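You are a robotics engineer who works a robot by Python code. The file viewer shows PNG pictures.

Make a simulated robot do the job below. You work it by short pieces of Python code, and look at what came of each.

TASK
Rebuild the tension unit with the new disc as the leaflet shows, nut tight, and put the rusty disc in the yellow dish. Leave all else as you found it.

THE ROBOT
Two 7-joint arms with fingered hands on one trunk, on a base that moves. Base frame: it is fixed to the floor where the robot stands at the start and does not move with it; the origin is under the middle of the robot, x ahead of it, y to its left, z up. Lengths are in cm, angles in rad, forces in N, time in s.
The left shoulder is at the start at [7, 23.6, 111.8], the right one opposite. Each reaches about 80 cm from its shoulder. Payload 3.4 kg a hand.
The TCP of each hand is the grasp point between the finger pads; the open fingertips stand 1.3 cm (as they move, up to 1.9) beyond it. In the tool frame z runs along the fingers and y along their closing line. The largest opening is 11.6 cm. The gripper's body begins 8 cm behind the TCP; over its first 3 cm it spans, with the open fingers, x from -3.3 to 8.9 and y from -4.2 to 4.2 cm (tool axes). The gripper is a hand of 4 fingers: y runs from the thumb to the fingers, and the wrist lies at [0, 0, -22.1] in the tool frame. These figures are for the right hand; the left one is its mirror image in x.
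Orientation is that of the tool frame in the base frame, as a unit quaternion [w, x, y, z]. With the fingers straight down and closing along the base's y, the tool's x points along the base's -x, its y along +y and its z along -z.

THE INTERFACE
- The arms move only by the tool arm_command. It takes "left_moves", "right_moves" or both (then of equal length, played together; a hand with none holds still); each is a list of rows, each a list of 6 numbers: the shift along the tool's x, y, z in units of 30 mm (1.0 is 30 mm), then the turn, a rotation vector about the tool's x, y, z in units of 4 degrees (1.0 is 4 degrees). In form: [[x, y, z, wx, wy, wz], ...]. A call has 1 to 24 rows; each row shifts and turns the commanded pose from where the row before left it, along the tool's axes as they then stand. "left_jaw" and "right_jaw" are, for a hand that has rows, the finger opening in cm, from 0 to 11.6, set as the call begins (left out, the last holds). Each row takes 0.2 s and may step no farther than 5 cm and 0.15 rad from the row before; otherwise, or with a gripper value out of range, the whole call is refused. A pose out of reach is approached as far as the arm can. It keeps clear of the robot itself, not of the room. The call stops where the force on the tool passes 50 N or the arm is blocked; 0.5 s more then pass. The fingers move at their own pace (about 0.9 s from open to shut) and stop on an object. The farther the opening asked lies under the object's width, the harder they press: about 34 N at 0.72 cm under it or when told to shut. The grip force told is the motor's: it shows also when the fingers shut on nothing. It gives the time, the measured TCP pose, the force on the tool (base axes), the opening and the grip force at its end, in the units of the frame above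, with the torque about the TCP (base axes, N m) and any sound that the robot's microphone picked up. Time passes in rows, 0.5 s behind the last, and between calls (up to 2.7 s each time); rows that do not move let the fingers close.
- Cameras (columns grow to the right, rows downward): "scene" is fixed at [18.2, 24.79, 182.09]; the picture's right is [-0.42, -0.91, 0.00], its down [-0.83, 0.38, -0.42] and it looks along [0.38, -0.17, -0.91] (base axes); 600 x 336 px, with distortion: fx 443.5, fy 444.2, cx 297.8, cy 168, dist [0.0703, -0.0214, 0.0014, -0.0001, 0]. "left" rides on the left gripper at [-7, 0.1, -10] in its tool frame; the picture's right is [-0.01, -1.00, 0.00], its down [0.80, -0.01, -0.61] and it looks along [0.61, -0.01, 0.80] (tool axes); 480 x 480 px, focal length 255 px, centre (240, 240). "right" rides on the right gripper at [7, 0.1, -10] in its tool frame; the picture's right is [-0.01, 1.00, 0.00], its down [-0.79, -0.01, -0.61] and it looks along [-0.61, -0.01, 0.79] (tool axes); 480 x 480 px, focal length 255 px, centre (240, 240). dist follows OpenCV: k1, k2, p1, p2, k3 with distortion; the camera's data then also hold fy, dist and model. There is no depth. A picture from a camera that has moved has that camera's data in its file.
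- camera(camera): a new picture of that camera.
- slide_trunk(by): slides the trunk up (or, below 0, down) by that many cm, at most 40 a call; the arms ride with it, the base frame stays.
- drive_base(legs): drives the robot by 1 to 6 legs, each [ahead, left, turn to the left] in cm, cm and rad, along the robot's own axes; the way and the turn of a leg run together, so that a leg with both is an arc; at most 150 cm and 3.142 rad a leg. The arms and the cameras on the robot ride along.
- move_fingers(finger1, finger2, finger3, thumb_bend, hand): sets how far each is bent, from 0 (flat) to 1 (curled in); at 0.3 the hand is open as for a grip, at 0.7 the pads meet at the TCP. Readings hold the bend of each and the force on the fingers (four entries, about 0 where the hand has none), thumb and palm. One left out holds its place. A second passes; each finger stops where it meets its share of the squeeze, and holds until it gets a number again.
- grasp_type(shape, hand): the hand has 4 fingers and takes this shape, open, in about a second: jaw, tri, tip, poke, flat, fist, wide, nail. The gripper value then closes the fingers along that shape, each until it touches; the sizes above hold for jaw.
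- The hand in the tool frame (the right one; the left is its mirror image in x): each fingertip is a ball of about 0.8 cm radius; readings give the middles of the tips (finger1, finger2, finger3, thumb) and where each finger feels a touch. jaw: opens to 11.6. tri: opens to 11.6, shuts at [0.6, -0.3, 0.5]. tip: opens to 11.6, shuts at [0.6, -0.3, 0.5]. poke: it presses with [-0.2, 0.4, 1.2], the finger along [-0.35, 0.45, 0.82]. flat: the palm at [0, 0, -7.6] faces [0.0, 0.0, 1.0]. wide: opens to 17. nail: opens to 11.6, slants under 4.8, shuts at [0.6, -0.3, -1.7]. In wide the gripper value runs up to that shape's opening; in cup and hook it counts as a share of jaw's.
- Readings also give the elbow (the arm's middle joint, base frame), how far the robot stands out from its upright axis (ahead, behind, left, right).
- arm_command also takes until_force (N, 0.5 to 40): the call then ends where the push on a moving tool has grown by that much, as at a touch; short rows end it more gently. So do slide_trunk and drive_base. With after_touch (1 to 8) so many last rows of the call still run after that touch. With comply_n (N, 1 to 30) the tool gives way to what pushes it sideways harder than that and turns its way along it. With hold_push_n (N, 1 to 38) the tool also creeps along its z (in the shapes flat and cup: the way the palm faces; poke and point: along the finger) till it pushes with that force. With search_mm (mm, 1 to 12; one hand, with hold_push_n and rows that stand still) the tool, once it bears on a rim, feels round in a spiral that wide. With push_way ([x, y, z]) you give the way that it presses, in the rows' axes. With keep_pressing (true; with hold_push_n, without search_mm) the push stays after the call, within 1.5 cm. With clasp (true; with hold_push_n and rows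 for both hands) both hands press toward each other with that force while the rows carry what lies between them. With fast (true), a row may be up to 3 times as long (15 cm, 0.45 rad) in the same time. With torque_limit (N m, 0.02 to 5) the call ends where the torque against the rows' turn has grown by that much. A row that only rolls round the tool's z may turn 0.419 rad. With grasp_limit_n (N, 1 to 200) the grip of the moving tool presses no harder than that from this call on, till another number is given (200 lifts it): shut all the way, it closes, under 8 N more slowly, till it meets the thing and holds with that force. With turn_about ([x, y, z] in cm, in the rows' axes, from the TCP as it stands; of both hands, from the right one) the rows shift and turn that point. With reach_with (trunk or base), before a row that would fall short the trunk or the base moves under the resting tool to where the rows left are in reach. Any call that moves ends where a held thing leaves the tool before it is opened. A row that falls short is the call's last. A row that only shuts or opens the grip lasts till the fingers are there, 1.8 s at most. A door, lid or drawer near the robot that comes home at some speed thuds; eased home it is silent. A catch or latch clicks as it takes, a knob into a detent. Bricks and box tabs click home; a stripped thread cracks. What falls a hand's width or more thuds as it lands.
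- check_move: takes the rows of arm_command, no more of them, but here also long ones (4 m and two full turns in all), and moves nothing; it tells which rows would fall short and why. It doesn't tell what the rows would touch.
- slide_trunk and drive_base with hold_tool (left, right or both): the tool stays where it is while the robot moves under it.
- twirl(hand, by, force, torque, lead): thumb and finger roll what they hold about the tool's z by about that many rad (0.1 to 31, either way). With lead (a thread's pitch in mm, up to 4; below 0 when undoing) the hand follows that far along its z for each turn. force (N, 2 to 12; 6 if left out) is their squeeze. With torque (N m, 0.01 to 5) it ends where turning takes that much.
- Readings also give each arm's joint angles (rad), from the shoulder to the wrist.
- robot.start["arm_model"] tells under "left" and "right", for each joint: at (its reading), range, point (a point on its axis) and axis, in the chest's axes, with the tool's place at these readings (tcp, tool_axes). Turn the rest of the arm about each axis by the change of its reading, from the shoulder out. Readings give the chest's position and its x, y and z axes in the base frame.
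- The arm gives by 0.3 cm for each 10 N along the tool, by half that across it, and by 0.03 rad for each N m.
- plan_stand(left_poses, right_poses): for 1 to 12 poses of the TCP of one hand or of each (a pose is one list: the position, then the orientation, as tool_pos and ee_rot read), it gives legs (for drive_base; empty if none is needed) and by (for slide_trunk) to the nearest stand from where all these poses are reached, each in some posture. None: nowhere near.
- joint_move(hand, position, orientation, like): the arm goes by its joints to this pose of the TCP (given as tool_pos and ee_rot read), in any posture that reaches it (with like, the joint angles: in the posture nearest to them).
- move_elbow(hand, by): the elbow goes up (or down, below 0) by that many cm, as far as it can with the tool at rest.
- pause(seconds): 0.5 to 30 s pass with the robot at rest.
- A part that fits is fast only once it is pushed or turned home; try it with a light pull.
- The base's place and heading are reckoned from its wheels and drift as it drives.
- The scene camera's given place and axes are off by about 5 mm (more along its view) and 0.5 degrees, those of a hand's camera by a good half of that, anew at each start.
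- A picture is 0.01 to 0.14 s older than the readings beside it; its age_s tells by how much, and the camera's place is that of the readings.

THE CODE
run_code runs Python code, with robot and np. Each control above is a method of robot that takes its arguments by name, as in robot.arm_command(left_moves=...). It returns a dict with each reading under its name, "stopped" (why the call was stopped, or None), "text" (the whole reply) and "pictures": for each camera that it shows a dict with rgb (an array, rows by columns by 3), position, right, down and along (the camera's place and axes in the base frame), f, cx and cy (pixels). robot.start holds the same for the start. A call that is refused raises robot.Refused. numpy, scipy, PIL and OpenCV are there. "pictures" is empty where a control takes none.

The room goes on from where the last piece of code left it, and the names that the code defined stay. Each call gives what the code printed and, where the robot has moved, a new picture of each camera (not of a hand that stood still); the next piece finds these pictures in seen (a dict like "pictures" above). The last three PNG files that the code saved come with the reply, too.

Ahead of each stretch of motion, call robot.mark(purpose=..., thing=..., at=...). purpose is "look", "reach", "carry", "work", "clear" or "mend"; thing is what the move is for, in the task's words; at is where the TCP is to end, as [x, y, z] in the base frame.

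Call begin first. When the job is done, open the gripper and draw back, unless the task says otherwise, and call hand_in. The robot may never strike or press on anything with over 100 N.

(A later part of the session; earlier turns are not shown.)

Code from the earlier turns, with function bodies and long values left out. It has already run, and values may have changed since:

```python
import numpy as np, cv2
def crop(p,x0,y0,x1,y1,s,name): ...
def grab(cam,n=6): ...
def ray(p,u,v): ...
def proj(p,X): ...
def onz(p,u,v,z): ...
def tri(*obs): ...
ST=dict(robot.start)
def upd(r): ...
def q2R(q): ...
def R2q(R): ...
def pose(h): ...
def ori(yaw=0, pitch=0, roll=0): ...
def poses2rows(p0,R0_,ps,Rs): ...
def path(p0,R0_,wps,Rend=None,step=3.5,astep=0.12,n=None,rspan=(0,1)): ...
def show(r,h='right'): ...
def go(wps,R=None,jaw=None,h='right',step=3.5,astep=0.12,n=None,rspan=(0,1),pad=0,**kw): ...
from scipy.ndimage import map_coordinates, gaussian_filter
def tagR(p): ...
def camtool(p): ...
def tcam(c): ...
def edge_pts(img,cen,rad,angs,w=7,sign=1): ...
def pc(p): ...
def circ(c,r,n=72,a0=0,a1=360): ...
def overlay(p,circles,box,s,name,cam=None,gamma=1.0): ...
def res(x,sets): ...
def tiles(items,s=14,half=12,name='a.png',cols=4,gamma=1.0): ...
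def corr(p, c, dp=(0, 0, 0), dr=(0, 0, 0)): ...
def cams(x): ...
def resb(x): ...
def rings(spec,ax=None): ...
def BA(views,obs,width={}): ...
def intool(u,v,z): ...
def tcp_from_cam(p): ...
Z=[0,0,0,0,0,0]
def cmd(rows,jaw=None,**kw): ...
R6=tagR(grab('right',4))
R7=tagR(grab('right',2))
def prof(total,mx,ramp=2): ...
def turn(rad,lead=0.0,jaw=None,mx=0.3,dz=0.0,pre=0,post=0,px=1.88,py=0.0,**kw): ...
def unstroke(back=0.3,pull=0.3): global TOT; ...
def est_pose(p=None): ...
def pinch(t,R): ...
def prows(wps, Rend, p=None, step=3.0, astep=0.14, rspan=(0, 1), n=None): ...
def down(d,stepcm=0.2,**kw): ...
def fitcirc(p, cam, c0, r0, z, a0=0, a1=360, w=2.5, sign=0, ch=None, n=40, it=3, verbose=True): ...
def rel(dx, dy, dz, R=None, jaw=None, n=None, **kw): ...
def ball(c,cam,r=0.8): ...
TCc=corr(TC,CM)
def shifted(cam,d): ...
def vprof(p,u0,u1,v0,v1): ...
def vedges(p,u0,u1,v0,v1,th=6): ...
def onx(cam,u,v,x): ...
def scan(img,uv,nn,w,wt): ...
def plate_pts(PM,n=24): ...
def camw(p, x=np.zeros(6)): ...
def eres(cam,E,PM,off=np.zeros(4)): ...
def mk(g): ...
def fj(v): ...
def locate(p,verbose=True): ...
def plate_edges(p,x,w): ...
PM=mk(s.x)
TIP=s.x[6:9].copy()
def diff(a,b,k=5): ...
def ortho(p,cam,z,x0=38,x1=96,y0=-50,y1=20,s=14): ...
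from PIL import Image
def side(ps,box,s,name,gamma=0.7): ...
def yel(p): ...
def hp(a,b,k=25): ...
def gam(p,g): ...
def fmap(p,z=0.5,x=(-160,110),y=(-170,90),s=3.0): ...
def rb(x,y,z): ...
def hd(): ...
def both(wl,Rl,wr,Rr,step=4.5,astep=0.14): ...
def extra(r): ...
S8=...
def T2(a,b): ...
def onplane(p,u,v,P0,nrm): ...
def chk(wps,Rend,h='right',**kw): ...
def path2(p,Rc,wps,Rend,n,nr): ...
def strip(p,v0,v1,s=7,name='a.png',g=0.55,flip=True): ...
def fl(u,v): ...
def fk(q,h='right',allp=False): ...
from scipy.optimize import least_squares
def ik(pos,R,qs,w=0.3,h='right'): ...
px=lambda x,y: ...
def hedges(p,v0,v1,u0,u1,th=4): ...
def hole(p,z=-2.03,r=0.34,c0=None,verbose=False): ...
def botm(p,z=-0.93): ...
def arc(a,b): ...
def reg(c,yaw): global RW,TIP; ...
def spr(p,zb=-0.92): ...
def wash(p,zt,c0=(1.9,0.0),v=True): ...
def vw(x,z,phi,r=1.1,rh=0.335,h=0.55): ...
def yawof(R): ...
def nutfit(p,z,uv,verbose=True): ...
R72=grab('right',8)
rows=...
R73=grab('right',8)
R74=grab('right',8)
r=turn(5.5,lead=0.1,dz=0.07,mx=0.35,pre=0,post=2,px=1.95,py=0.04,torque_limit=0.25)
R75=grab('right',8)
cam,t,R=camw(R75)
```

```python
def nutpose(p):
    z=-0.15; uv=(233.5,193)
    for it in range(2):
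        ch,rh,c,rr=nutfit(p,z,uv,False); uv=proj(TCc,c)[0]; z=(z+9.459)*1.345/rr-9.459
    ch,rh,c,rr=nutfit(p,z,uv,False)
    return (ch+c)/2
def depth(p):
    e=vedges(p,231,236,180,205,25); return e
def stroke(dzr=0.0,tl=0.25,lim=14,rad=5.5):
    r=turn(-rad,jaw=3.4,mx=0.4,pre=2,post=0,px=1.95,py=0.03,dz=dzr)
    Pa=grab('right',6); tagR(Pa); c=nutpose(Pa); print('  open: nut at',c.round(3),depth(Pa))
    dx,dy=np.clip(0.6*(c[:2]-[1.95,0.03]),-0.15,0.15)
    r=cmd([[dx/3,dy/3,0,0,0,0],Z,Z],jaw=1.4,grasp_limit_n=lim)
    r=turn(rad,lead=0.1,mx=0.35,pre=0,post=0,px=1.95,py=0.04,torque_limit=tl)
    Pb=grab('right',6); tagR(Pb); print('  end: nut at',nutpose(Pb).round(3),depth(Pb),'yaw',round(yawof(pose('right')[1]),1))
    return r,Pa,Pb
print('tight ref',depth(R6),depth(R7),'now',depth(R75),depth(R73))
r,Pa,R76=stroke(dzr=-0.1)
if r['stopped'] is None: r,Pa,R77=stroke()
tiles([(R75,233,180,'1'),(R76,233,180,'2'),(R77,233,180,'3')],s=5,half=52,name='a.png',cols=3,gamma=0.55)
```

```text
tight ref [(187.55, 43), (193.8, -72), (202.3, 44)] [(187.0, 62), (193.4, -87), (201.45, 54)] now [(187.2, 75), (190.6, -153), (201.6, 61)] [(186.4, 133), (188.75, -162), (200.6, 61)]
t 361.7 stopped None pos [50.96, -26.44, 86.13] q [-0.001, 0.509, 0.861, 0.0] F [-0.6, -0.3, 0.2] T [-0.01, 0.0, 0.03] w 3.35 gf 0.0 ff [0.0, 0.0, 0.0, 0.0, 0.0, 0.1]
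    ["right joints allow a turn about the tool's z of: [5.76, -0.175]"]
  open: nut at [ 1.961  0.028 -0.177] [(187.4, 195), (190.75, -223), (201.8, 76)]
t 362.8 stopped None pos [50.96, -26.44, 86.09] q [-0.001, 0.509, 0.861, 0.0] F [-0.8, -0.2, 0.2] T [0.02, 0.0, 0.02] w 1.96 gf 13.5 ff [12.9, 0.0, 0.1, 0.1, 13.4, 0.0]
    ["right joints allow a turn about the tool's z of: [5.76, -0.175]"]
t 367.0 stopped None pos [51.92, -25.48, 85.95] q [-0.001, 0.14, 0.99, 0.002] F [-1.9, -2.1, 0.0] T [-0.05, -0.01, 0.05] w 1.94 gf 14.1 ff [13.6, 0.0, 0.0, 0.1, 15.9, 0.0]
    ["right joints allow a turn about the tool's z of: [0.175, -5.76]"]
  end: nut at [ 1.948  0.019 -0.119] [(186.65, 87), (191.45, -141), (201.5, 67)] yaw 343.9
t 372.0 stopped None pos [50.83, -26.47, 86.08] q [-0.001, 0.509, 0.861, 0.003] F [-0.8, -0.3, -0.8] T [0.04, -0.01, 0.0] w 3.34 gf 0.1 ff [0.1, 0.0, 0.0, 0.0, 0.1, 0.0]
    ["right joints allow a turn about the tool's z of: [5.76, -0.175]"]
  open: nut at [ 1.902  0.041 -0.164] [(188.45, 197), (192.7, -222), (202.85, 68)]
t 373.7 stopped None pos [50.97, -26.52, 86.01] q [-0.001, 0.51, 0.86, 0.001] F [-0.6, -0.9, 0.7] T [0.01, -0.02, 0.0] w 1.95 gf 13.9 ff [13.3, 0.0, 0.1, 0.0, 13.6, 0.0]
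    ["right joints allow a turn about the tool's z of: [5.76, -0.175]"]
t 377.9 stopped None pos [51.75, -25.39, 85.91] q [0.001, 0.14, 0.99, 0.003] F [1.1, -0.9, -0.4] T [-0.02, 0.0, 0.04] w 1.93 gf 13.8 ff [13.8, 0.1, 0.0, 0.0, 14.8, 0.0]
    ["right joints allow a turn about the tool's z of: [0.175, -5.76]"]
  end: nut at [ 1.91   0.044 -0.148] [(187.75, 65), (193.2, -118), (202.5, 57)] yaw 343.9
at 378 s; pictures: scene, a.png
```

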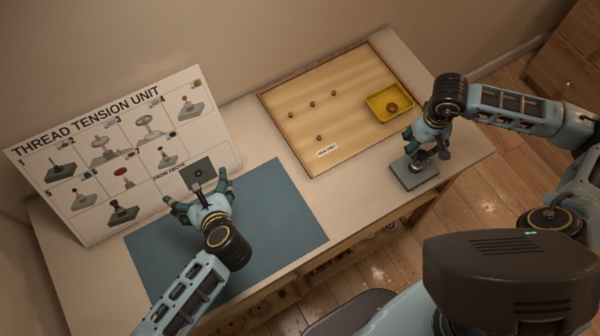

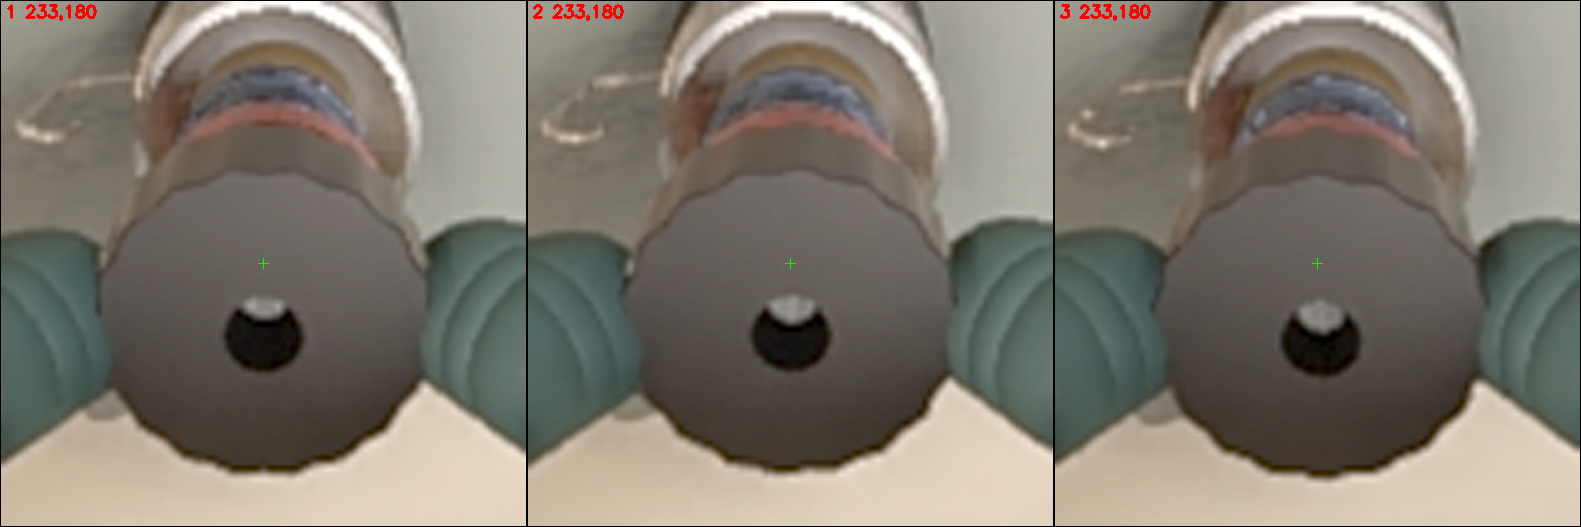

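```python
def regrip(rad,lim=14,dzr=0.0):
    r=turn(-rad,jaw=3.4,mx=0.4,pre=2,post=0,px=1.95,py=0.03,dz=dzr)
    Pa=grab('right',6); tagR(Pa); c=nutpose(Pa); print('  open: nut at',c.round(3),depth(Pa))
    dx,dy=np.clip(0.6*(c[:2]-[1.95,0.03]),-0.15,0.15)
    r=cmd([[dx/3,dy/3,0,0,0,0],Z,Z],jaw=1.4,grasp_limit_n=lim); return Pa
def tz():
    F=np.array(ST['right_wrist_force']); Tq=np.array(ST['right_wrist_torque']); arm=pose('right')[1].apply([1.95,0.04,0.4])/100
    return round(float((Tq-np.cross(arm,F))[2]),3)
def rep():
    Pb=grab('right',6); tagR(Pb); print('  end: nut at',nutpose(Pb).round(3),depth(Pb),'yaw',round(yawof(pose('right')[1]),1),'torque on axis',tz()); return Pb
regrip(5.5)
r=turn(3.0,lead=0.1,mx=0.35,px=1.95,py=0.04,torque_limit=0.18); R78=rep()
if r['stopped'] is None:
    r=turn(2.5,lead=0.1,mx=0.145,px=1.95,py=0.04,torque_limit=0.15); R78=rep()
tiles([(R7,233,180,'tight ref'),(R77,233,180,'3'),(R78,233,180,'4')],s=5,half=52,name='a.png',cols=3,gamma=0.55)
```

```text
t 382.9 stopped None pos [51.01, -26.73, 85.95] q [0.0, 0.509, 0.861, 0.0] F [0.1, 0.2, -1.1] T [-0.01, 0.0, -0.02] w 3.41 gf 0.1 ff [0.0, 0.0, 0.0, 0.0, 0.0, 0.0]
    ["right joints allow a turn about the tool's z of: [5.76, -0.175]"]
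  open: nut at [ 2.094  0.023 -0.298] [(185.5, 190), (191.15, -188), (200.45, 98)]
t 384.1 stopped None pos [50.9, -26.67, 85.91] q [0.0, 0.509, 0.861, 0.0] F [-1.0, -3.5, 0.2] T [-0.02, -0.01, 0.09] w 1.88 gf 14.0 ff [12.5, 0.0, 0.1, 0.0, 15.2, 0.0]
    ["right joints allow a turn about the tool's z of: [5.76, -0.175]"]
t 386.9 stopped None pos [48.96, -23.32, 85.95] q [0.0, 0.894, -0.448, -0.003] F [3.6, -2.6, -0.8] T [0.05, 0.04, 0.05] w 1.88 gf 13.6 ff [12.6, 0.0, 0.0, 0.0, 13.5, 0.1]
    ["right joints allow a turn about the tool's z of: [2.618, -3.316]"]
  end: nut at [ 2.018  0.111 -0.16 ] [(185.9, 63), (191.35, -55)] yaw 126.8 torque on axis 0.022
t 391.6 stopped None pos [51.85, -25.32, 85.73] q [0.001, 0.143, 0.99, 0.002] F [1.6, -1.8, 0.0] T [-0.06, -0.1, 0.08] w 1.91 gf 14.6 ff [12.4, 0.0, 0.0, 0.0, 14.2, 0.0]
    ["right joints allow a turn about the tool's z of: [0.175, -5.76]"]
  end: nut at [ 1.95   0.017 -0.121] [(186.55, 123), (192.85, -148), (201.45, 68)] yaw 343.6 torque on axis 0.056
at 392 s; pictures: scene, a.png
```

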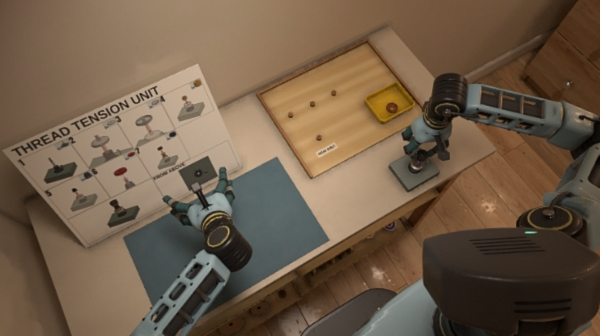

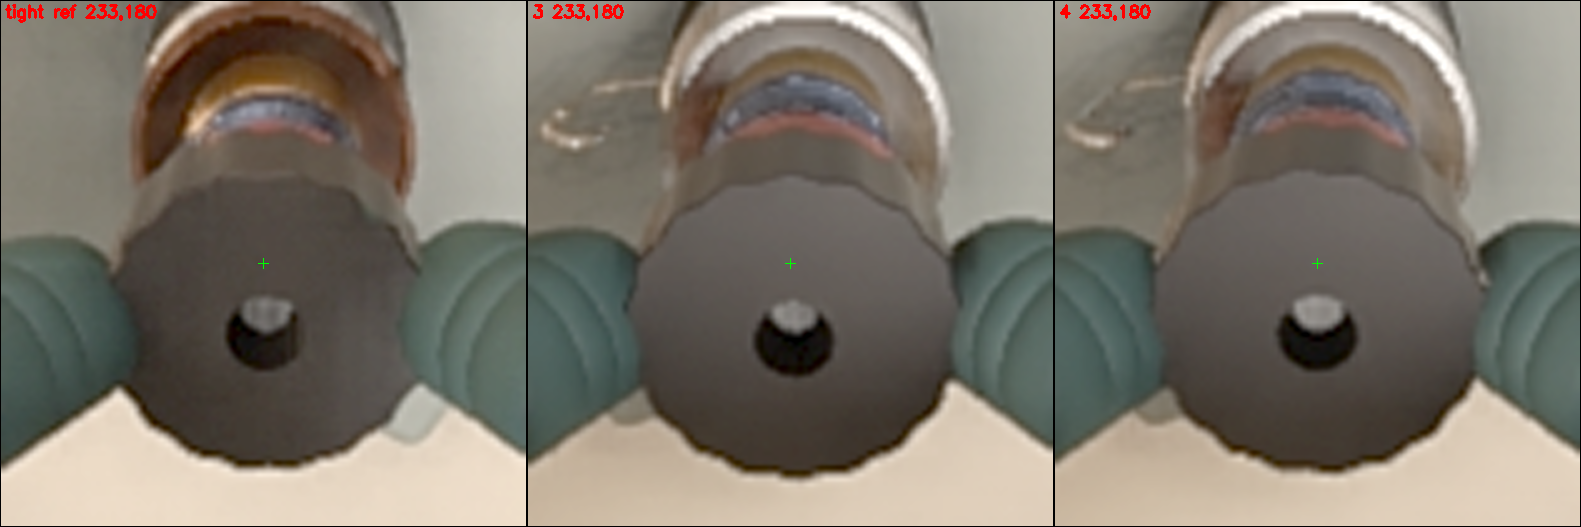

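```python
Pa=regrip(3.7,lim=18)
r=turn(3.1,lead=0.1,mx=0.145,px=1.95,py=0.04,torque_limit=0.15); R79=rep()
tiles([(R7,233,180,'tight ref'),(Pa,233,180,'open'),(R79,233,180,'5')],s=5,half=52,name='a.png',cols=3,gamma=0.55)
```

```text
t 395.6 stopped None pos [48.08, -25.2, 86.0] q [0.0, 0.99, 0.138, 0.0] F [0.9, -0.6, -0.4] T [-0.03, -0.01, -0.02] w 3.47 gf 0.1 ff [0.0, 0.0, 0.0, 0.0, 0.0, 0.1]
    ["right joints allow a turn about the tool's z of: [3.84, -2.094]"]
  open: nut at [ 2.094  0.145 -0.091] [(183.4, 133), (189.1, -97), (197.4, 51)]
t 396.7 stopped None pos [48.09, -25.26, 85.78] q [0.0, 0.991, 0.136, -0.001] F [-1.2, -0.4, 0.3] T [-0.01, 0.03, -0.05] w 2.12 gf 18.1 ff [17.0, 0.0, 0.0, 0.0, 16.8, 0.0]
    ["right joints allow a turn about the tool's z of: [3.84, -2.094]"]
t 402.3 stopped stopped in row 24 (right hand): the torque grew by the amount asked; the commanded pose is now the measured one pos [52.1, -24.31, 85.76] q [0.0, -0.178, 0.984, 0.003] F [-1.2, -1.4, 0.2] T [0.0, -0.01, 0.09] w 1.98 gf 18.7 ff [17.1, 0.1, 0.0, 0.0, 18.4, 0.1]
    ["right joints allow a turn about the tool's z of: [0.873, -5.061]", 'stopped in row 24 (right hand): the torque grew by the amount asked; the commanded pose is now the measured one']
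  end: nut at [ 2.101  0.086 -0.26 ] [] yaw 20.5 torque on axis 0.072
at 402 s; pictures: scene, right, a.png
```

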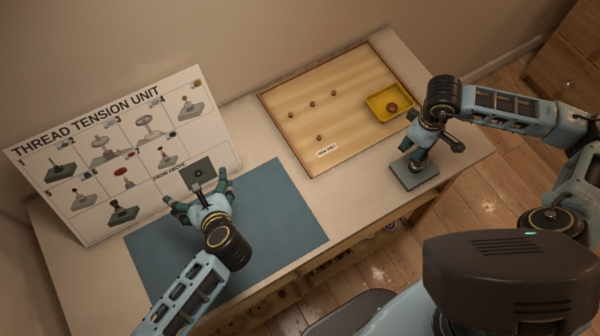

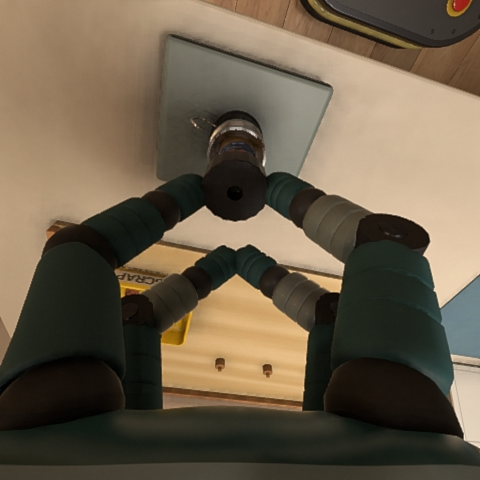

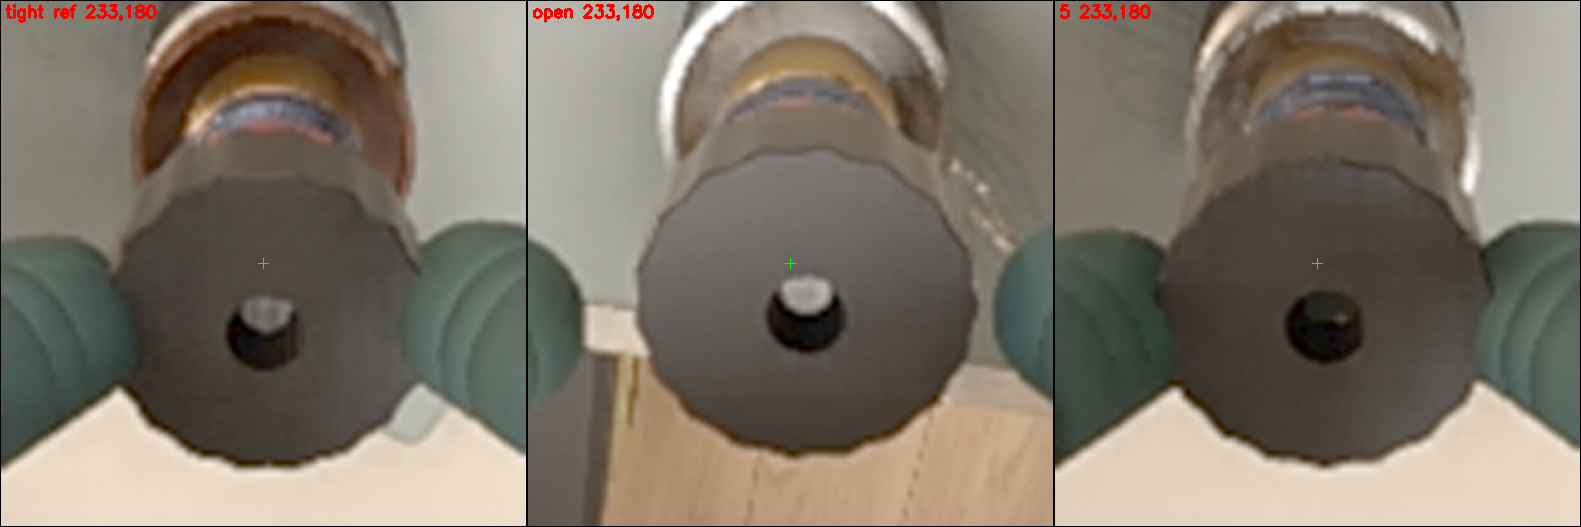

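```python
y0=yawof(pose('right')[1])
r=turn(0.68,lead=0.1,mx=0.06,px=2.0,py=0.05,torque_limit=0.17); R80=rep()
print('turned',y0-yawof(pose('right')[1]),ST['right_fingertips'],ST.get('right_touch'))
tiles([(R79,233,180,'5'),(R80,233,180,'6')],s=7,half=52,name='a.png',cols=2,gamma=0.5)
```

```text
t 407.1 stopped stopped in row 14 (right hand): the torque grew by the amount asked; the commanded pose is now the measured one pos [51.92, -25.43, 85.79] q [-0.002, 0.15, 0.989, 0.002] F [-0.1, -2.1, 0.3] T [0.01, -0.03, 0.22] w 1.98 gf 17.8 ff [17.7, 0.0, 0.0, 0.0, 18.9, 0.0]
    ["right joints allow a turn about the tool's z of: [0.175, -5.76]", 'stopped in row 14 (right hand): the torque grew by the amount asked; the commanded pose is now the measured one']
  end: nut at [ 2.006  0.068 -0.142] [(185.5, 167), (192.55, -170), (200.45, 66)] yaw 342.8 torque on axis 0.18
turned -322.2449646252044 [[1.94, 1.89, 0.38], [-1.91, 0.47, -0.03], [-1.83, -0.48, 0.04], [1.8, -1.75, 0.38]] [[1.79, 1.52, 0.46], None, None, [1.77, -1.31, 0.38]]
at 407 s; pictures: scene, right, a.png
```

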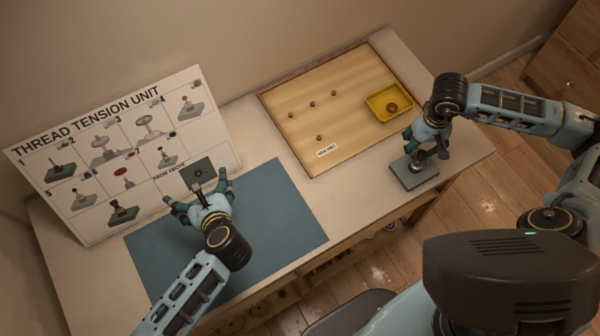

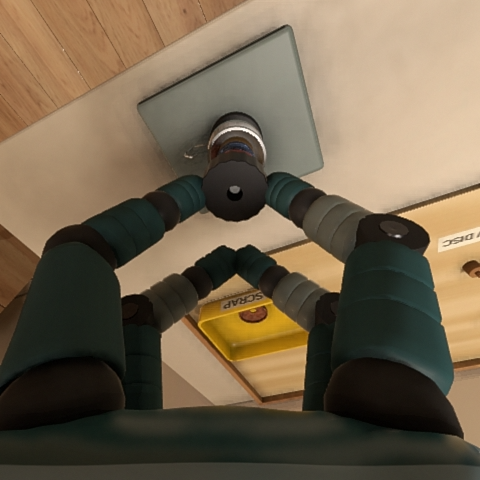

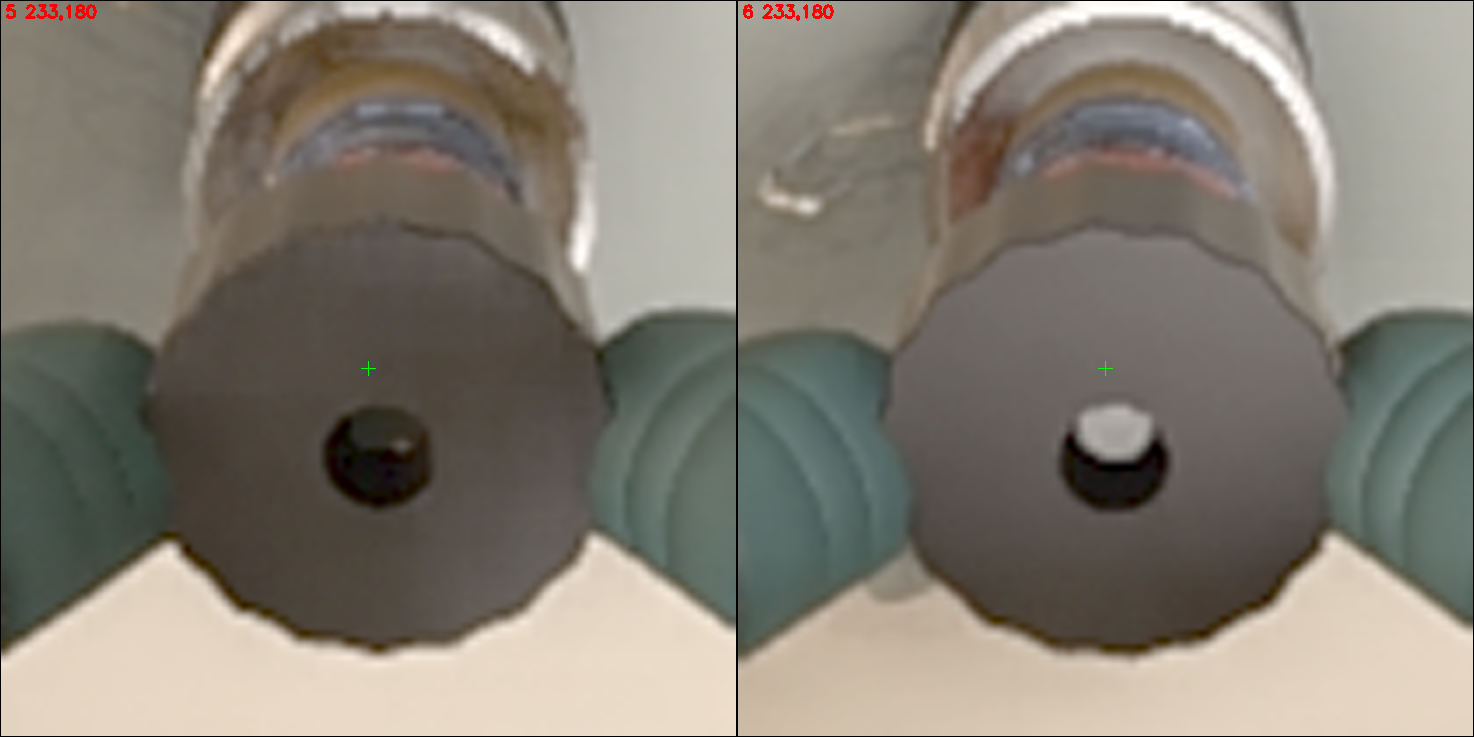

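```python
def knurl(p):
    c=nutpose(p); img=gaussian_filter(p['rgb'].astype(float).mean(2),0.5); A=np.radians(np.r_[np.arange(-50,50,1.),np.arange(120,240,1.)]); rs=[]
    for a in A:
        rr=np.arange(1.2,1.5,0.004); uv=proj(TCc,c+np.outer(rr,[np.cos(a),np.sin(a),0]))
        v=map_coordinates(img,[uv[:,1],uv[:,0]],order=3); rs.append(rr[np.argmax(np.abs(np.gradient(v)))])
    rs=np.array(rs); m=A>2; x=rs[m]-np.polyval(np.polyfit(A[m],rs[m],3),A[m])
    best=max(range(12,26),key=lambda n:abs((x*np.exp(1j*n*A[m])).sum()))
    return best,round(float(np.degrees(np.angle((x*np.exp(1j*18*A[m])).sum()))/18),1)
print(knurl(R79),knurl(R80))
Pa=regrip(1.7,lim=20); print('knurl',knurl(Pa),yawof(pose('right')[1]),'rest torque',tz())
r=turn(0.55,lead=0.1,mx=0.05,px=1.97,py=0.04,torque_limit=0.29); R81=rep(); print('knurl',knurl(R81))
tiles([(Pa,233,180,'open'),(R81,233,180,'7')],s=7,half=52,name='a.png',cols=2,gamma=0.5)
```

```text
(18, 2.1) (18, -2.6)
t 410.1 stopped None pos [50.55, -23.05, 85.69] q [-0.001, -0.64, 0.768, 0.004] F [0.4, 0.4, -0.4] T [-0.07, 0.01, -0.01] w 3.47 gf 0.1 ff [0.1, 0.0, 0.0, 0.0, 0.0, 0.0]
    ["right joints allow a turn about the tool's z of: [1.745, -4.189]"]
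  open: nut at [ 1.947  0.011 -0.209] [(188.15, 59), (194.4, -78), (202.5, 51)]
t 411.6 stopped None pos [50.57, -23.05, 85.64] q [-0.002, -0.64, 0.768, 0.005] F [0.6, -0.9, -0.1] T [0.04, 0.01, -0.02] w 2.05 gf 19.7 ff [18.9, 0.1, 0.0, 0.0, 19.5, 0.0]
    ["right joints allow a turn about the tool's z of: [1.745, -4.189]"]
knurl (18, -7.8) 79.61016479840765 rest torque -0.035
t 416.8 stopped None pos [51.49, -23.45, 85.68] q [0.002, -0.411, 0.912, 0.006] F [2.3, 4.6, 0.0] T [0.05, -0.05, 0.23] w 2.0 gf 19.8 ff [18.7, 0.0, 0.0, 0.0, 21.5, 0.0]
    ["right joints allow a turn about the tool's z of: [1.222, -4.712]"]
  end: nut at [ 2.137  0.029 -0.212] [(183.5, -54), (185.4, 63), (190.5, -65), (198.45, 56)] yaw 48.5 torque on axis 0.258
knurl (18, -5.9)
at 417 s; pictures: scene, right, a.png
```

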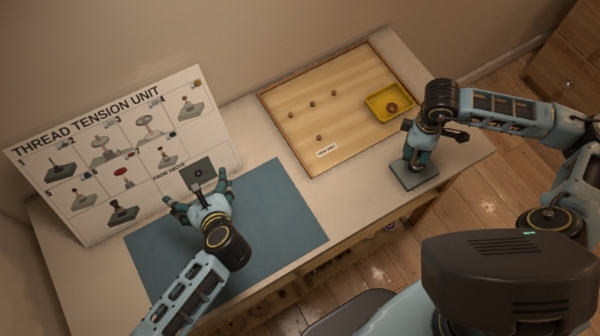

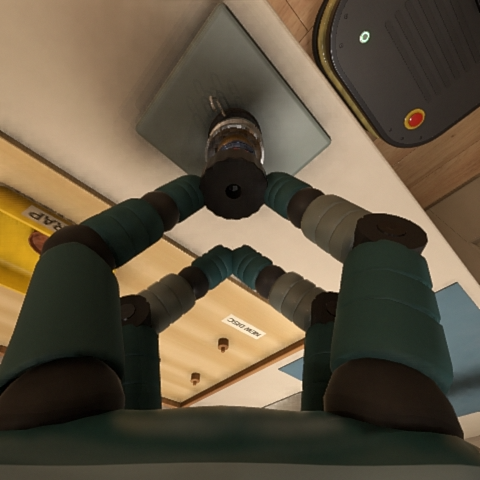

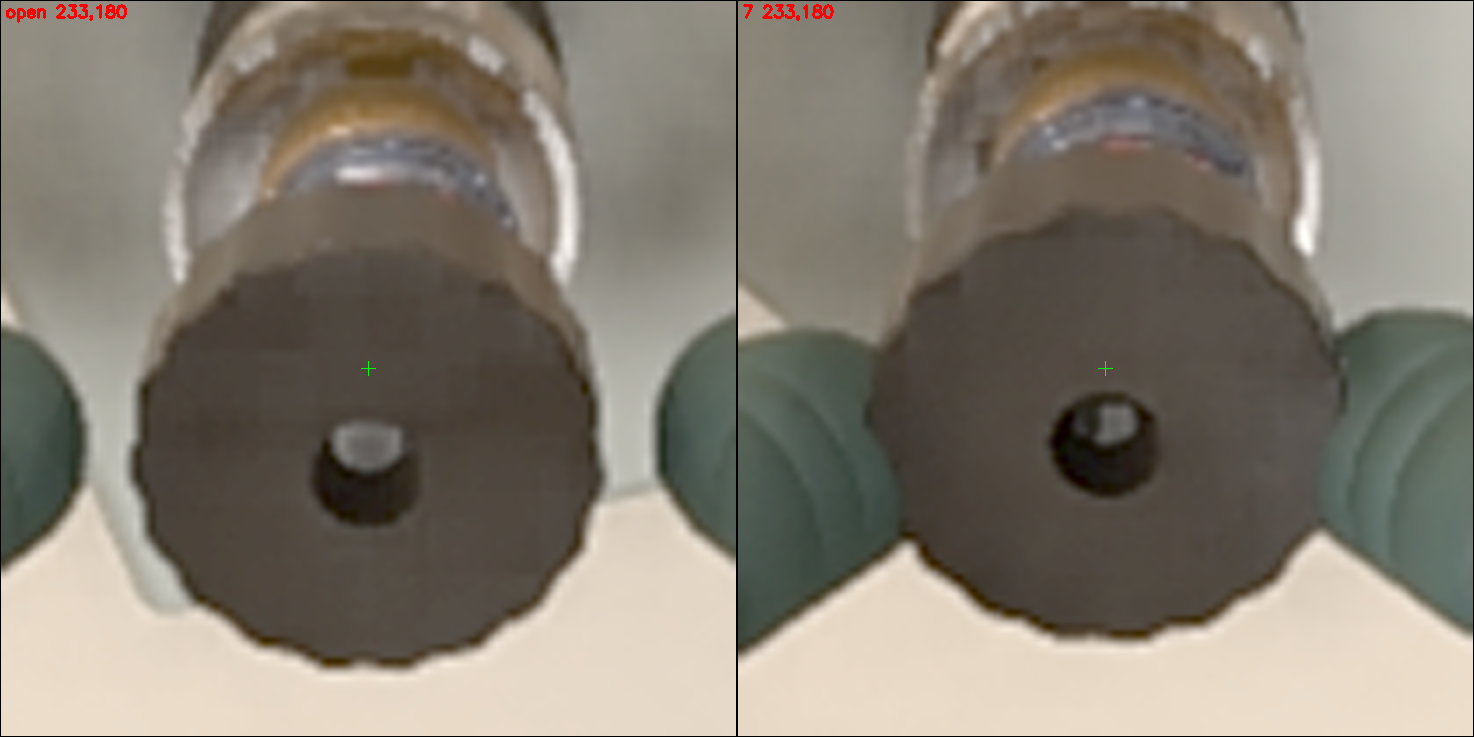

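```python
r=turn(0.24,lead=0.0,mx=0.04,pre=1,post=0,px=2.1,py=0.03,torque_limit=0.09,grasp_limit_n=26,jaw=1.2); R82=rep(); print('knurl',knurl(R82))
tiles([(R81,233,180,'7'),(R82,233,180,'8')],s=7,half=52,name='a.png',cols=2,gamma=0.5)
```

```text
t 419.3 stopped None pos [52.03, -23.87, 85.83] q [0.002, -0.296, 0.955, 0.006] F [4.6, 3.3, -0.5] T [0.06, -0.05, 0.11] w 1.92 gf 26.4 ff [22.1, 0.0, 0.1, 0.0, 22.4, 0.0]
    ["right joints allow a turn about the tool's z of: [1.047, -4.887]"]
  end: nut at [ 2.12  -0.028 -0.202] [(187.3, 48)] yaw 34.4 torque on axis 0.115
knurl (25, -4.9)
at 419 s; pictures: scene, right, a.png
```

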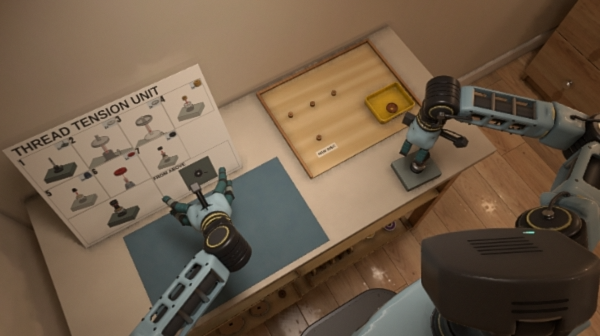

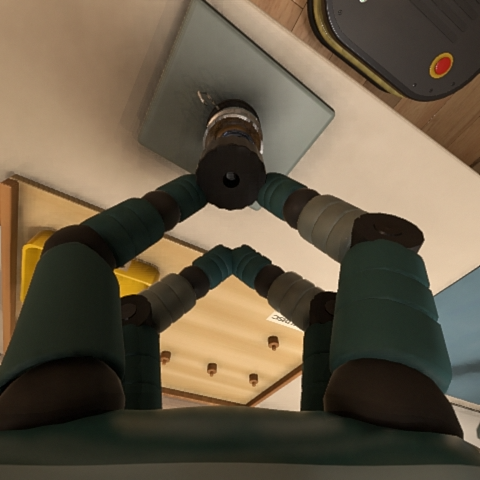

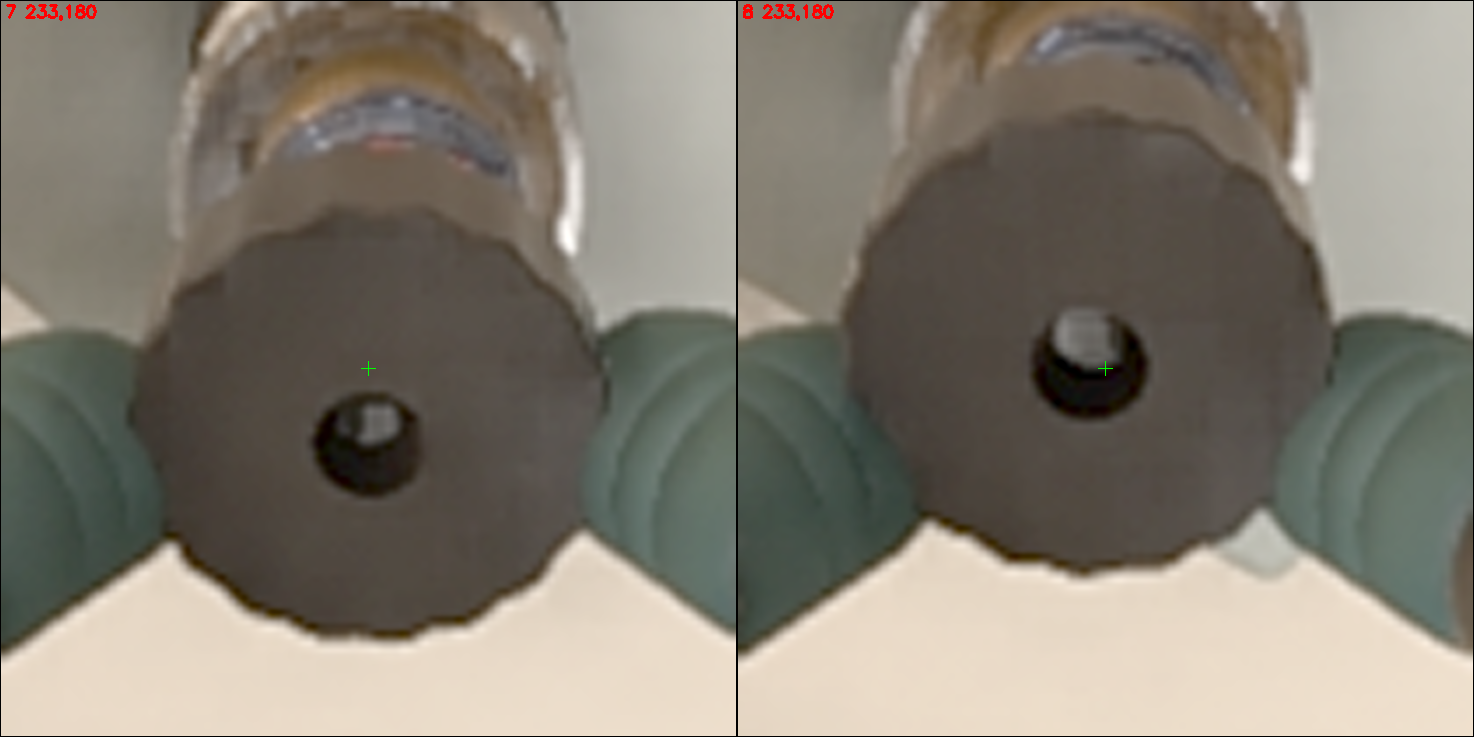

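```python
print(r['text'])
r=cmd([Z],jaw=3.7,grasp_limit_n=18)
R83=grab('right',10); tagR(R83)
T,ax,cam,t,R=locate(R83)
def nutpose(p,uv=None):
    z=-0.15
    if uv is None:
        g=gaussian_filter(p['rgb'].astype(float).mean(2),1.5)[172:208,222:246]; v,u=np.unravel_index(np.argmin(g),g.shape); uv=(u+222,v+172-3)
    for it in range(3):
        ch,rh,c,rr=nutfit(p,z,uv,False); uv=proj(TCc,c)[0]; z=(z+9.459)*1.345/rr-9.459
    ch,rh,c,rr=nutfit(p,z,uv,False)
    return (ch+c)/2
print(nutpose(R83))
for nm,P_ in (('R79',R79),('R80',R80),('open',Pa),('R81',R81),('R82',R82),('R83',R83)):
    k=knurl(P_); y=yawof(P_['tR']); print(nm,nutpose(P_).round(2),k,round(y,1),'world phase',round((y-k[1])%20,1))
tiles([(R82,233,180,'8'),(R83,233,180,'open')],s=7,half=52,name='a.png',cols=2,gamma=0.5)
```

```text
clock: 419.3
left_tool_pos: [62.03, 26.87, 90.94]
left_ee_rot: [0.465, -0.036, 0.885, 0.02]
left_wrist_force: [0.5, 0.5, 0.8]
left_wrist_torque: [0.04, -0.03, -0.02]
left_grip_width: 11.61
left_grip_force: 0.0
left_shape: jaw
left_bend: [0.3, 0.3, 0.3, 0.3]
left_finger forces: [0.1, 0.0, 0.1, 0.0, 0.0, 0.0]
left_fingertips: [[-1.93, 6.57, 0.48], [1.91, 6.66, 0.51], [1.91, -6.6, 0.46], [-1.9, -6.56, 0.46]]
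left_joint angles: [1.255, 1.201, -1.511, 2.314, -2.768, 1.152, -0.183]
left_elbow: [26.04, 50.35, 107.32]
right_tool_pos: [52.03, -23.87, 85.83]
right_ee_rot: [0.002, -0.296, 0.955, 0.006]
right_wrist_force: [4.6, 3.3, -0.5]
right_wrist_torque: [0.06, -0.05, 0.11]
right_grip_width: 1.92
right_grip_force: 26.4
right_shape: tip
right_bend: [0.64, 0.73, 0.72, 0.62]
right_finger forces: [22.1, 0.0, 0.1, 0.0, 22.4, 0.0]
right_fingertips: [[1.84, 1.59, 0.48], [-1.94, 0.28, 0.07], [-1.83, -0.59, -0.01], [1.89, -1.8, 0.41]]
right_touch: [[1.93, 1.13, 0.36], -, -, [2.18, -1.29, 0.38]]
right_joint angles: [0.853, 1.225, -0.888, 2.168, -1.756, 1.681, 1.899]
right_elbow: [31.31, -46.4, 104.75]
right joints allow a turn about the tool's z of: [1.047, -4.887]
trunk travel left (down, up): [-61.7, 32.3]
robot x, y, heading: [10.67, 0.67, 0.079]
stands out: [55.9, 26.3, 54.3, 55.8]
chest position: [11.09, 0.65, 111.05]
chest axes: [[0.9969, 0.0787, -0.0031], [-0.0787, 0.9969, -0.0003], [0.0031, 0.0006, 1.0]]
t 421.4 stopped None pos [52.02, -23.91, 85.85] q [0.001, -0.297, 0.955, 0.005] F [-0.6, -0.7, -0.2] T [-0.01, 0.0, -0.01] w 3.64 gf 0.0 ff [0.1, 0.1, 0.0, 0.0, 0.0, 0.0]
    ["right joints allow a turn about the tool's z of: [1.047, -4.887]"]
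edges [15, 3, 15, 18] corr [-0.033  0.255 -0.053  0.     0.     0.001] tcp [ 51.98 -23.64  85.73] tip in tool [2.352 0.01  0.233] axis [ 0.0049 -0.0082  1.    ]
[ 2.6375979  -0.01434862 -0.2858518 ]
R79 [ 2.1   0.09 -0.26] (18, 2.1) 20.5 world phase 18.4
R80 [ 2.01  0.07 -0.14] (18, -2.6) 342.8 world phase 5.4
open [ 1.95  0.01 -0.21] (18, -7.8) 79.6 world phase 7.4
R81 [ 2.14  0.03 -0.21] (18, -5.9) 48.5 world phase 14.4
R82 [ 2.66 -0.05 -0.29] (17, 2.8) 34.4 world phase 11.6
R83 [ 2.64 -0.01 -0.29] (18, 2.6) 34.5 world phase 11.9
at 421 s; pictures: scene, right, a.png
```

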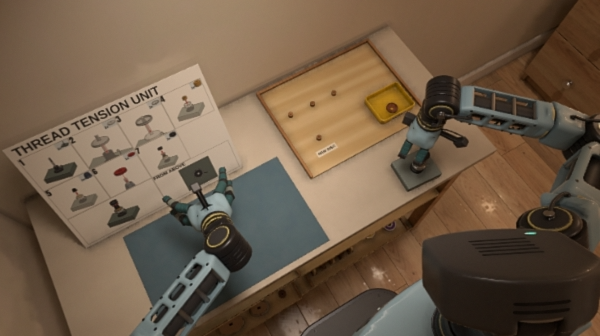

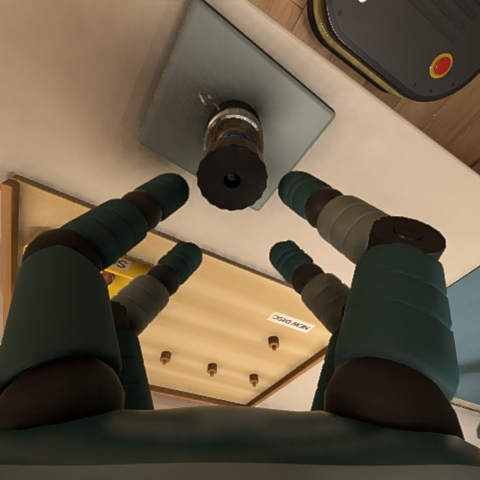

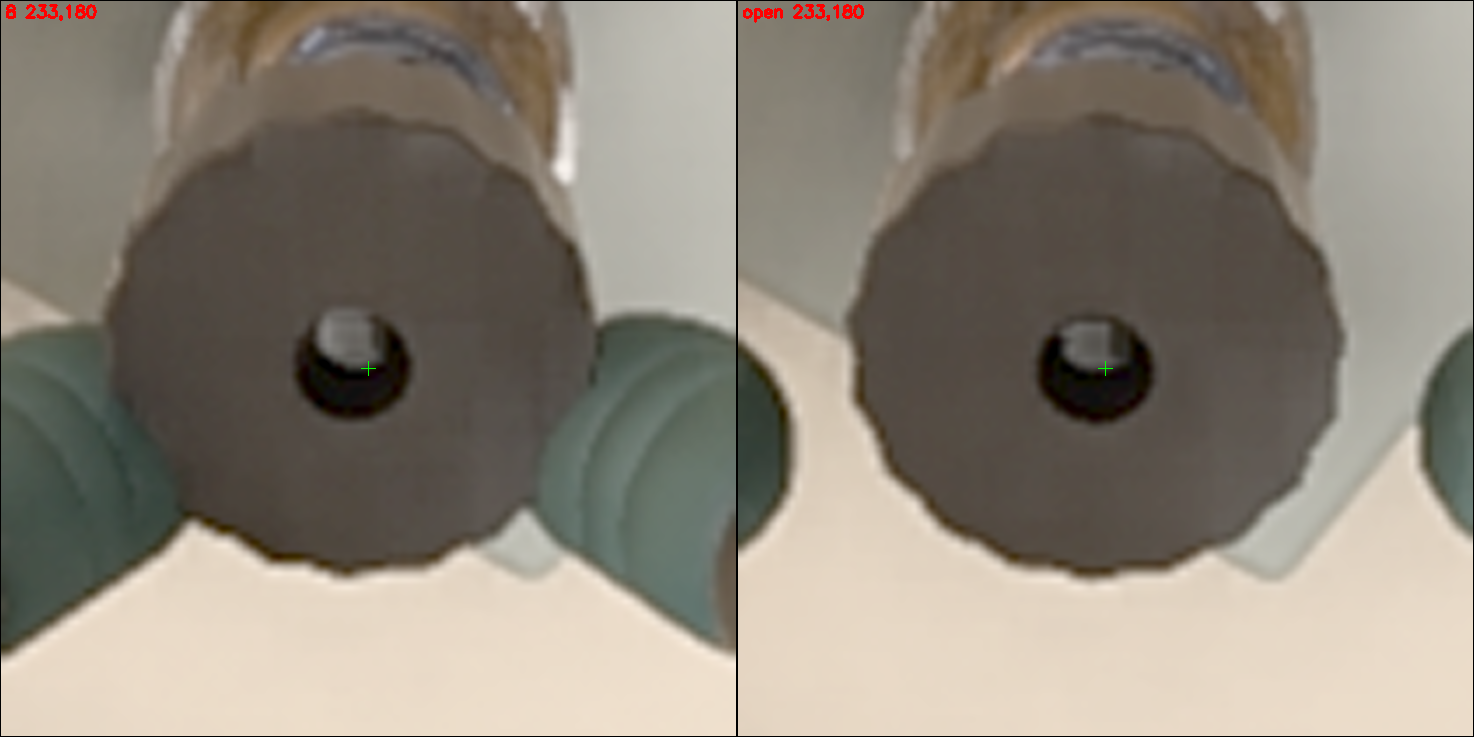

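```python
S9=grab('scene',10)
side([S8,S9],(375,135,455,200),10,'a.png',gamma=0.8)
def platefit(p,w0=9):
    keep=(PM['c'].copy(),PM['yaw']); cam=camw(p)[0]; 
    for it,w in enumerate((w0,5,3)):
        E=plate_edges(p,np.zeros(6),w)
        def f(x):
            Q=dict(PM); Q['c']=x[:2]; Q['yaw']=x[2]; Q['z']=PM['z']+x[3]; return np.r_[eres(cam,E,Q)/0.05,x[3]/0.1]
        s=least_squares(f,np.r_[PM['c'],PM['yaw'],0],loss='soft_l1'); reg(s.x[:2],s.x[2])
    print(s.x.round(3),'yaw deg',np.degrees(s.x[2]).round(1),[sum(k==j for k,_ in E) for j in range(4)],np.median(abs(s.fun)).round(2)); reg(*keep); return s.x
for nm,P_ in (('R72',R72),('R73',R73),('R78',R78),('R79',R79),('R80',R80),('Pa',Pa),('R81',R81),('R82',R82),('R83',R83)):
    print(nm,end=' ')
    try: platefit(P_)
    except Exception as e: print(e)
ims=[]
for P_ in (R72,R81,R83):
    cam=camw(P_)[0]; pts=np.array([x for k,x,n in plate_pts(PM,30)])
    ims.append(overlay(P_,[pts],(120,0,350,230),2.4 and 2,None,cam=cam,gamma=0.7))
Image.fromarray(np.hstack(ims)).save('b.png')
```

```text
R72 [ 5.0052e+01 -2.4937e+01  8.9000e-02  7.0000e-03] yaw deg 5.1 [36, 0, 36, 21] 0.1
R73 [ 50.059 -24.781   0.085   0.1  ] yaw deg 4.9 [36, 6, 18, 36] 0.08
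R78 [ 49.959 -24.771   0.089  -0.071] yaw deg 5.1 [36, 4, 19, 36] 0.11
R79 [ 5.0066e+01 -2.5019e+01  9.0000e-02  3.5000e-02] yaw deg 5.2 [36, 0, 34, 26] 0.11
R80 [ 50.011 -24.765   0.088   0.063] yaw deg 5.1 [36, 4, 18, 36] 0.09
Pa [ 5.0204e+01 -2.4916e+01  9.1000e-02  3.9000e-02] yaw deg 5.2 [31, 2, 36, 3] 0.41
R81 [ 5.0102e+01 -2.5014e+01  6.6000e-02 -2.6000e-02] yaw deg 3.8 [36, 0, 36, 13] 0.11
R82 [ 4.9902e+01 -2.5368e+01  1.0000e-02  4.6000e-02] yaw deg 0.6 [34, 1, 36, 22] 0.09
R83 [ 4.9896e+01 -2.5373e+01  1.1000e-02  2.5000e-02] yaw deg 0.6 [35, 6, 36, 25] 0.1
at 421 s; pictures: a.png, b.png
```

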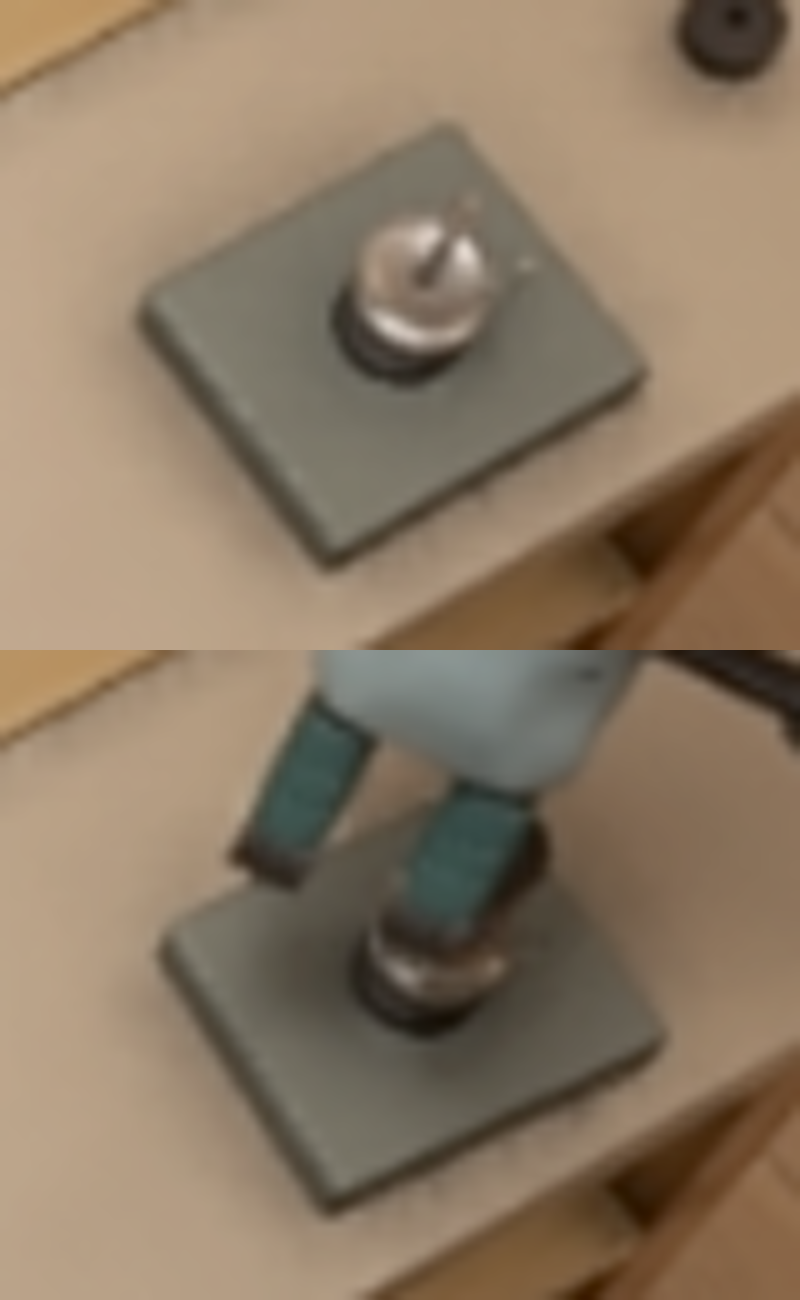

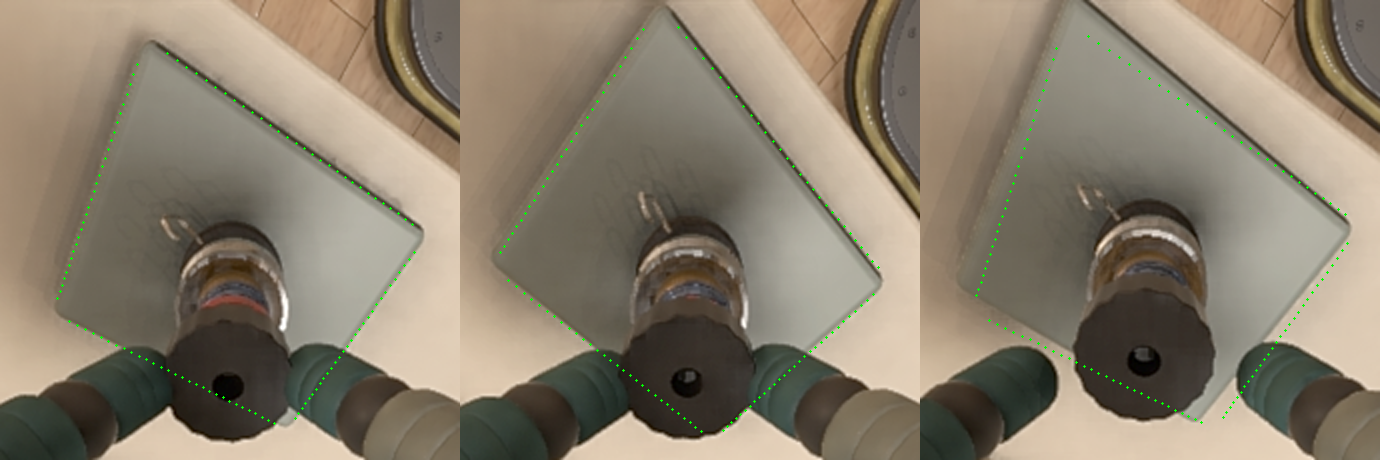

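```python
reg([49.896,-25.373],0.011); RW=ori(35.0)
T,ax,cam,t,R=locate(R83)
d=T-np.array([1.83,0.02,0.5]); print(d)
robot.mark(purpose='work',thing='nut: check that it is tight',at=list(t+R.apply(d)))
r=rel(d[0]*0.93,d[1]*0.7,d[2],R=RW,n=2)
R84=grab('right',24); tagR(R84)
T,ax,cam,t,R=locate(R84)
for nm,P_ in (('R6',R6),('R7',R7),('now',R84)):
    e=vedges(P_,231,235,182,207,20); print(nm,nutpose(P_).round(3),e)
tiles([(R6,233,180,'original'),(R84,233,180,'now')],s=7,half=52,name='a.png',cols=2,gamma=0.5)
```

```text
edges [35, 6, 36, 25] corr [-0.001  0.    -0.02  -0.    -0.     0.   ] tcp [ 52.02 -23.89  85.77] tip in tool [ 2.596 -0.016  0.264] axis [ 0.005  -0.0079  1.    ]
[ 0.76579011 -0.03647715 -0.23555232]
t 422.2 stopped None pos [51.08, -24.25, 86.13] q [-0.001, -0.3, 0.954, -0.002] F [-0.1, 0.4, 0.7] T [-0.01, -0.03, -0.01] w 3.69 gf 0.1 ff [0.0, 0.0, 0.0, 0.0, 0.0, 0.0]
    ["right joints allow a turn about the tool's z of: [1.047, -4.887]"]
edges [36, 2, 36, 20] corr [ 0.107 -0.057 -0.073 -0.    -0.     0.   ] tcp [ 51.29 -24.34  86.03] tip in tool [ 1.741 -0.043  0.547] axis [-0.0029  0.0052  1.    ]
R6 [1.81  0.007 0.09 ] [(187.5, 45), (193.85, -69), (202.35, 47)]
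R7 [1.864 0.021 0.059] [(186.9, 64), (193.35, -86), (201.45, 55)]
now [ 1.767 -0.025  0.038] [(189.4, 89), (195.65, -104), (203.5, 60)]
at 422 s; pictures: scene, right, a.png
```

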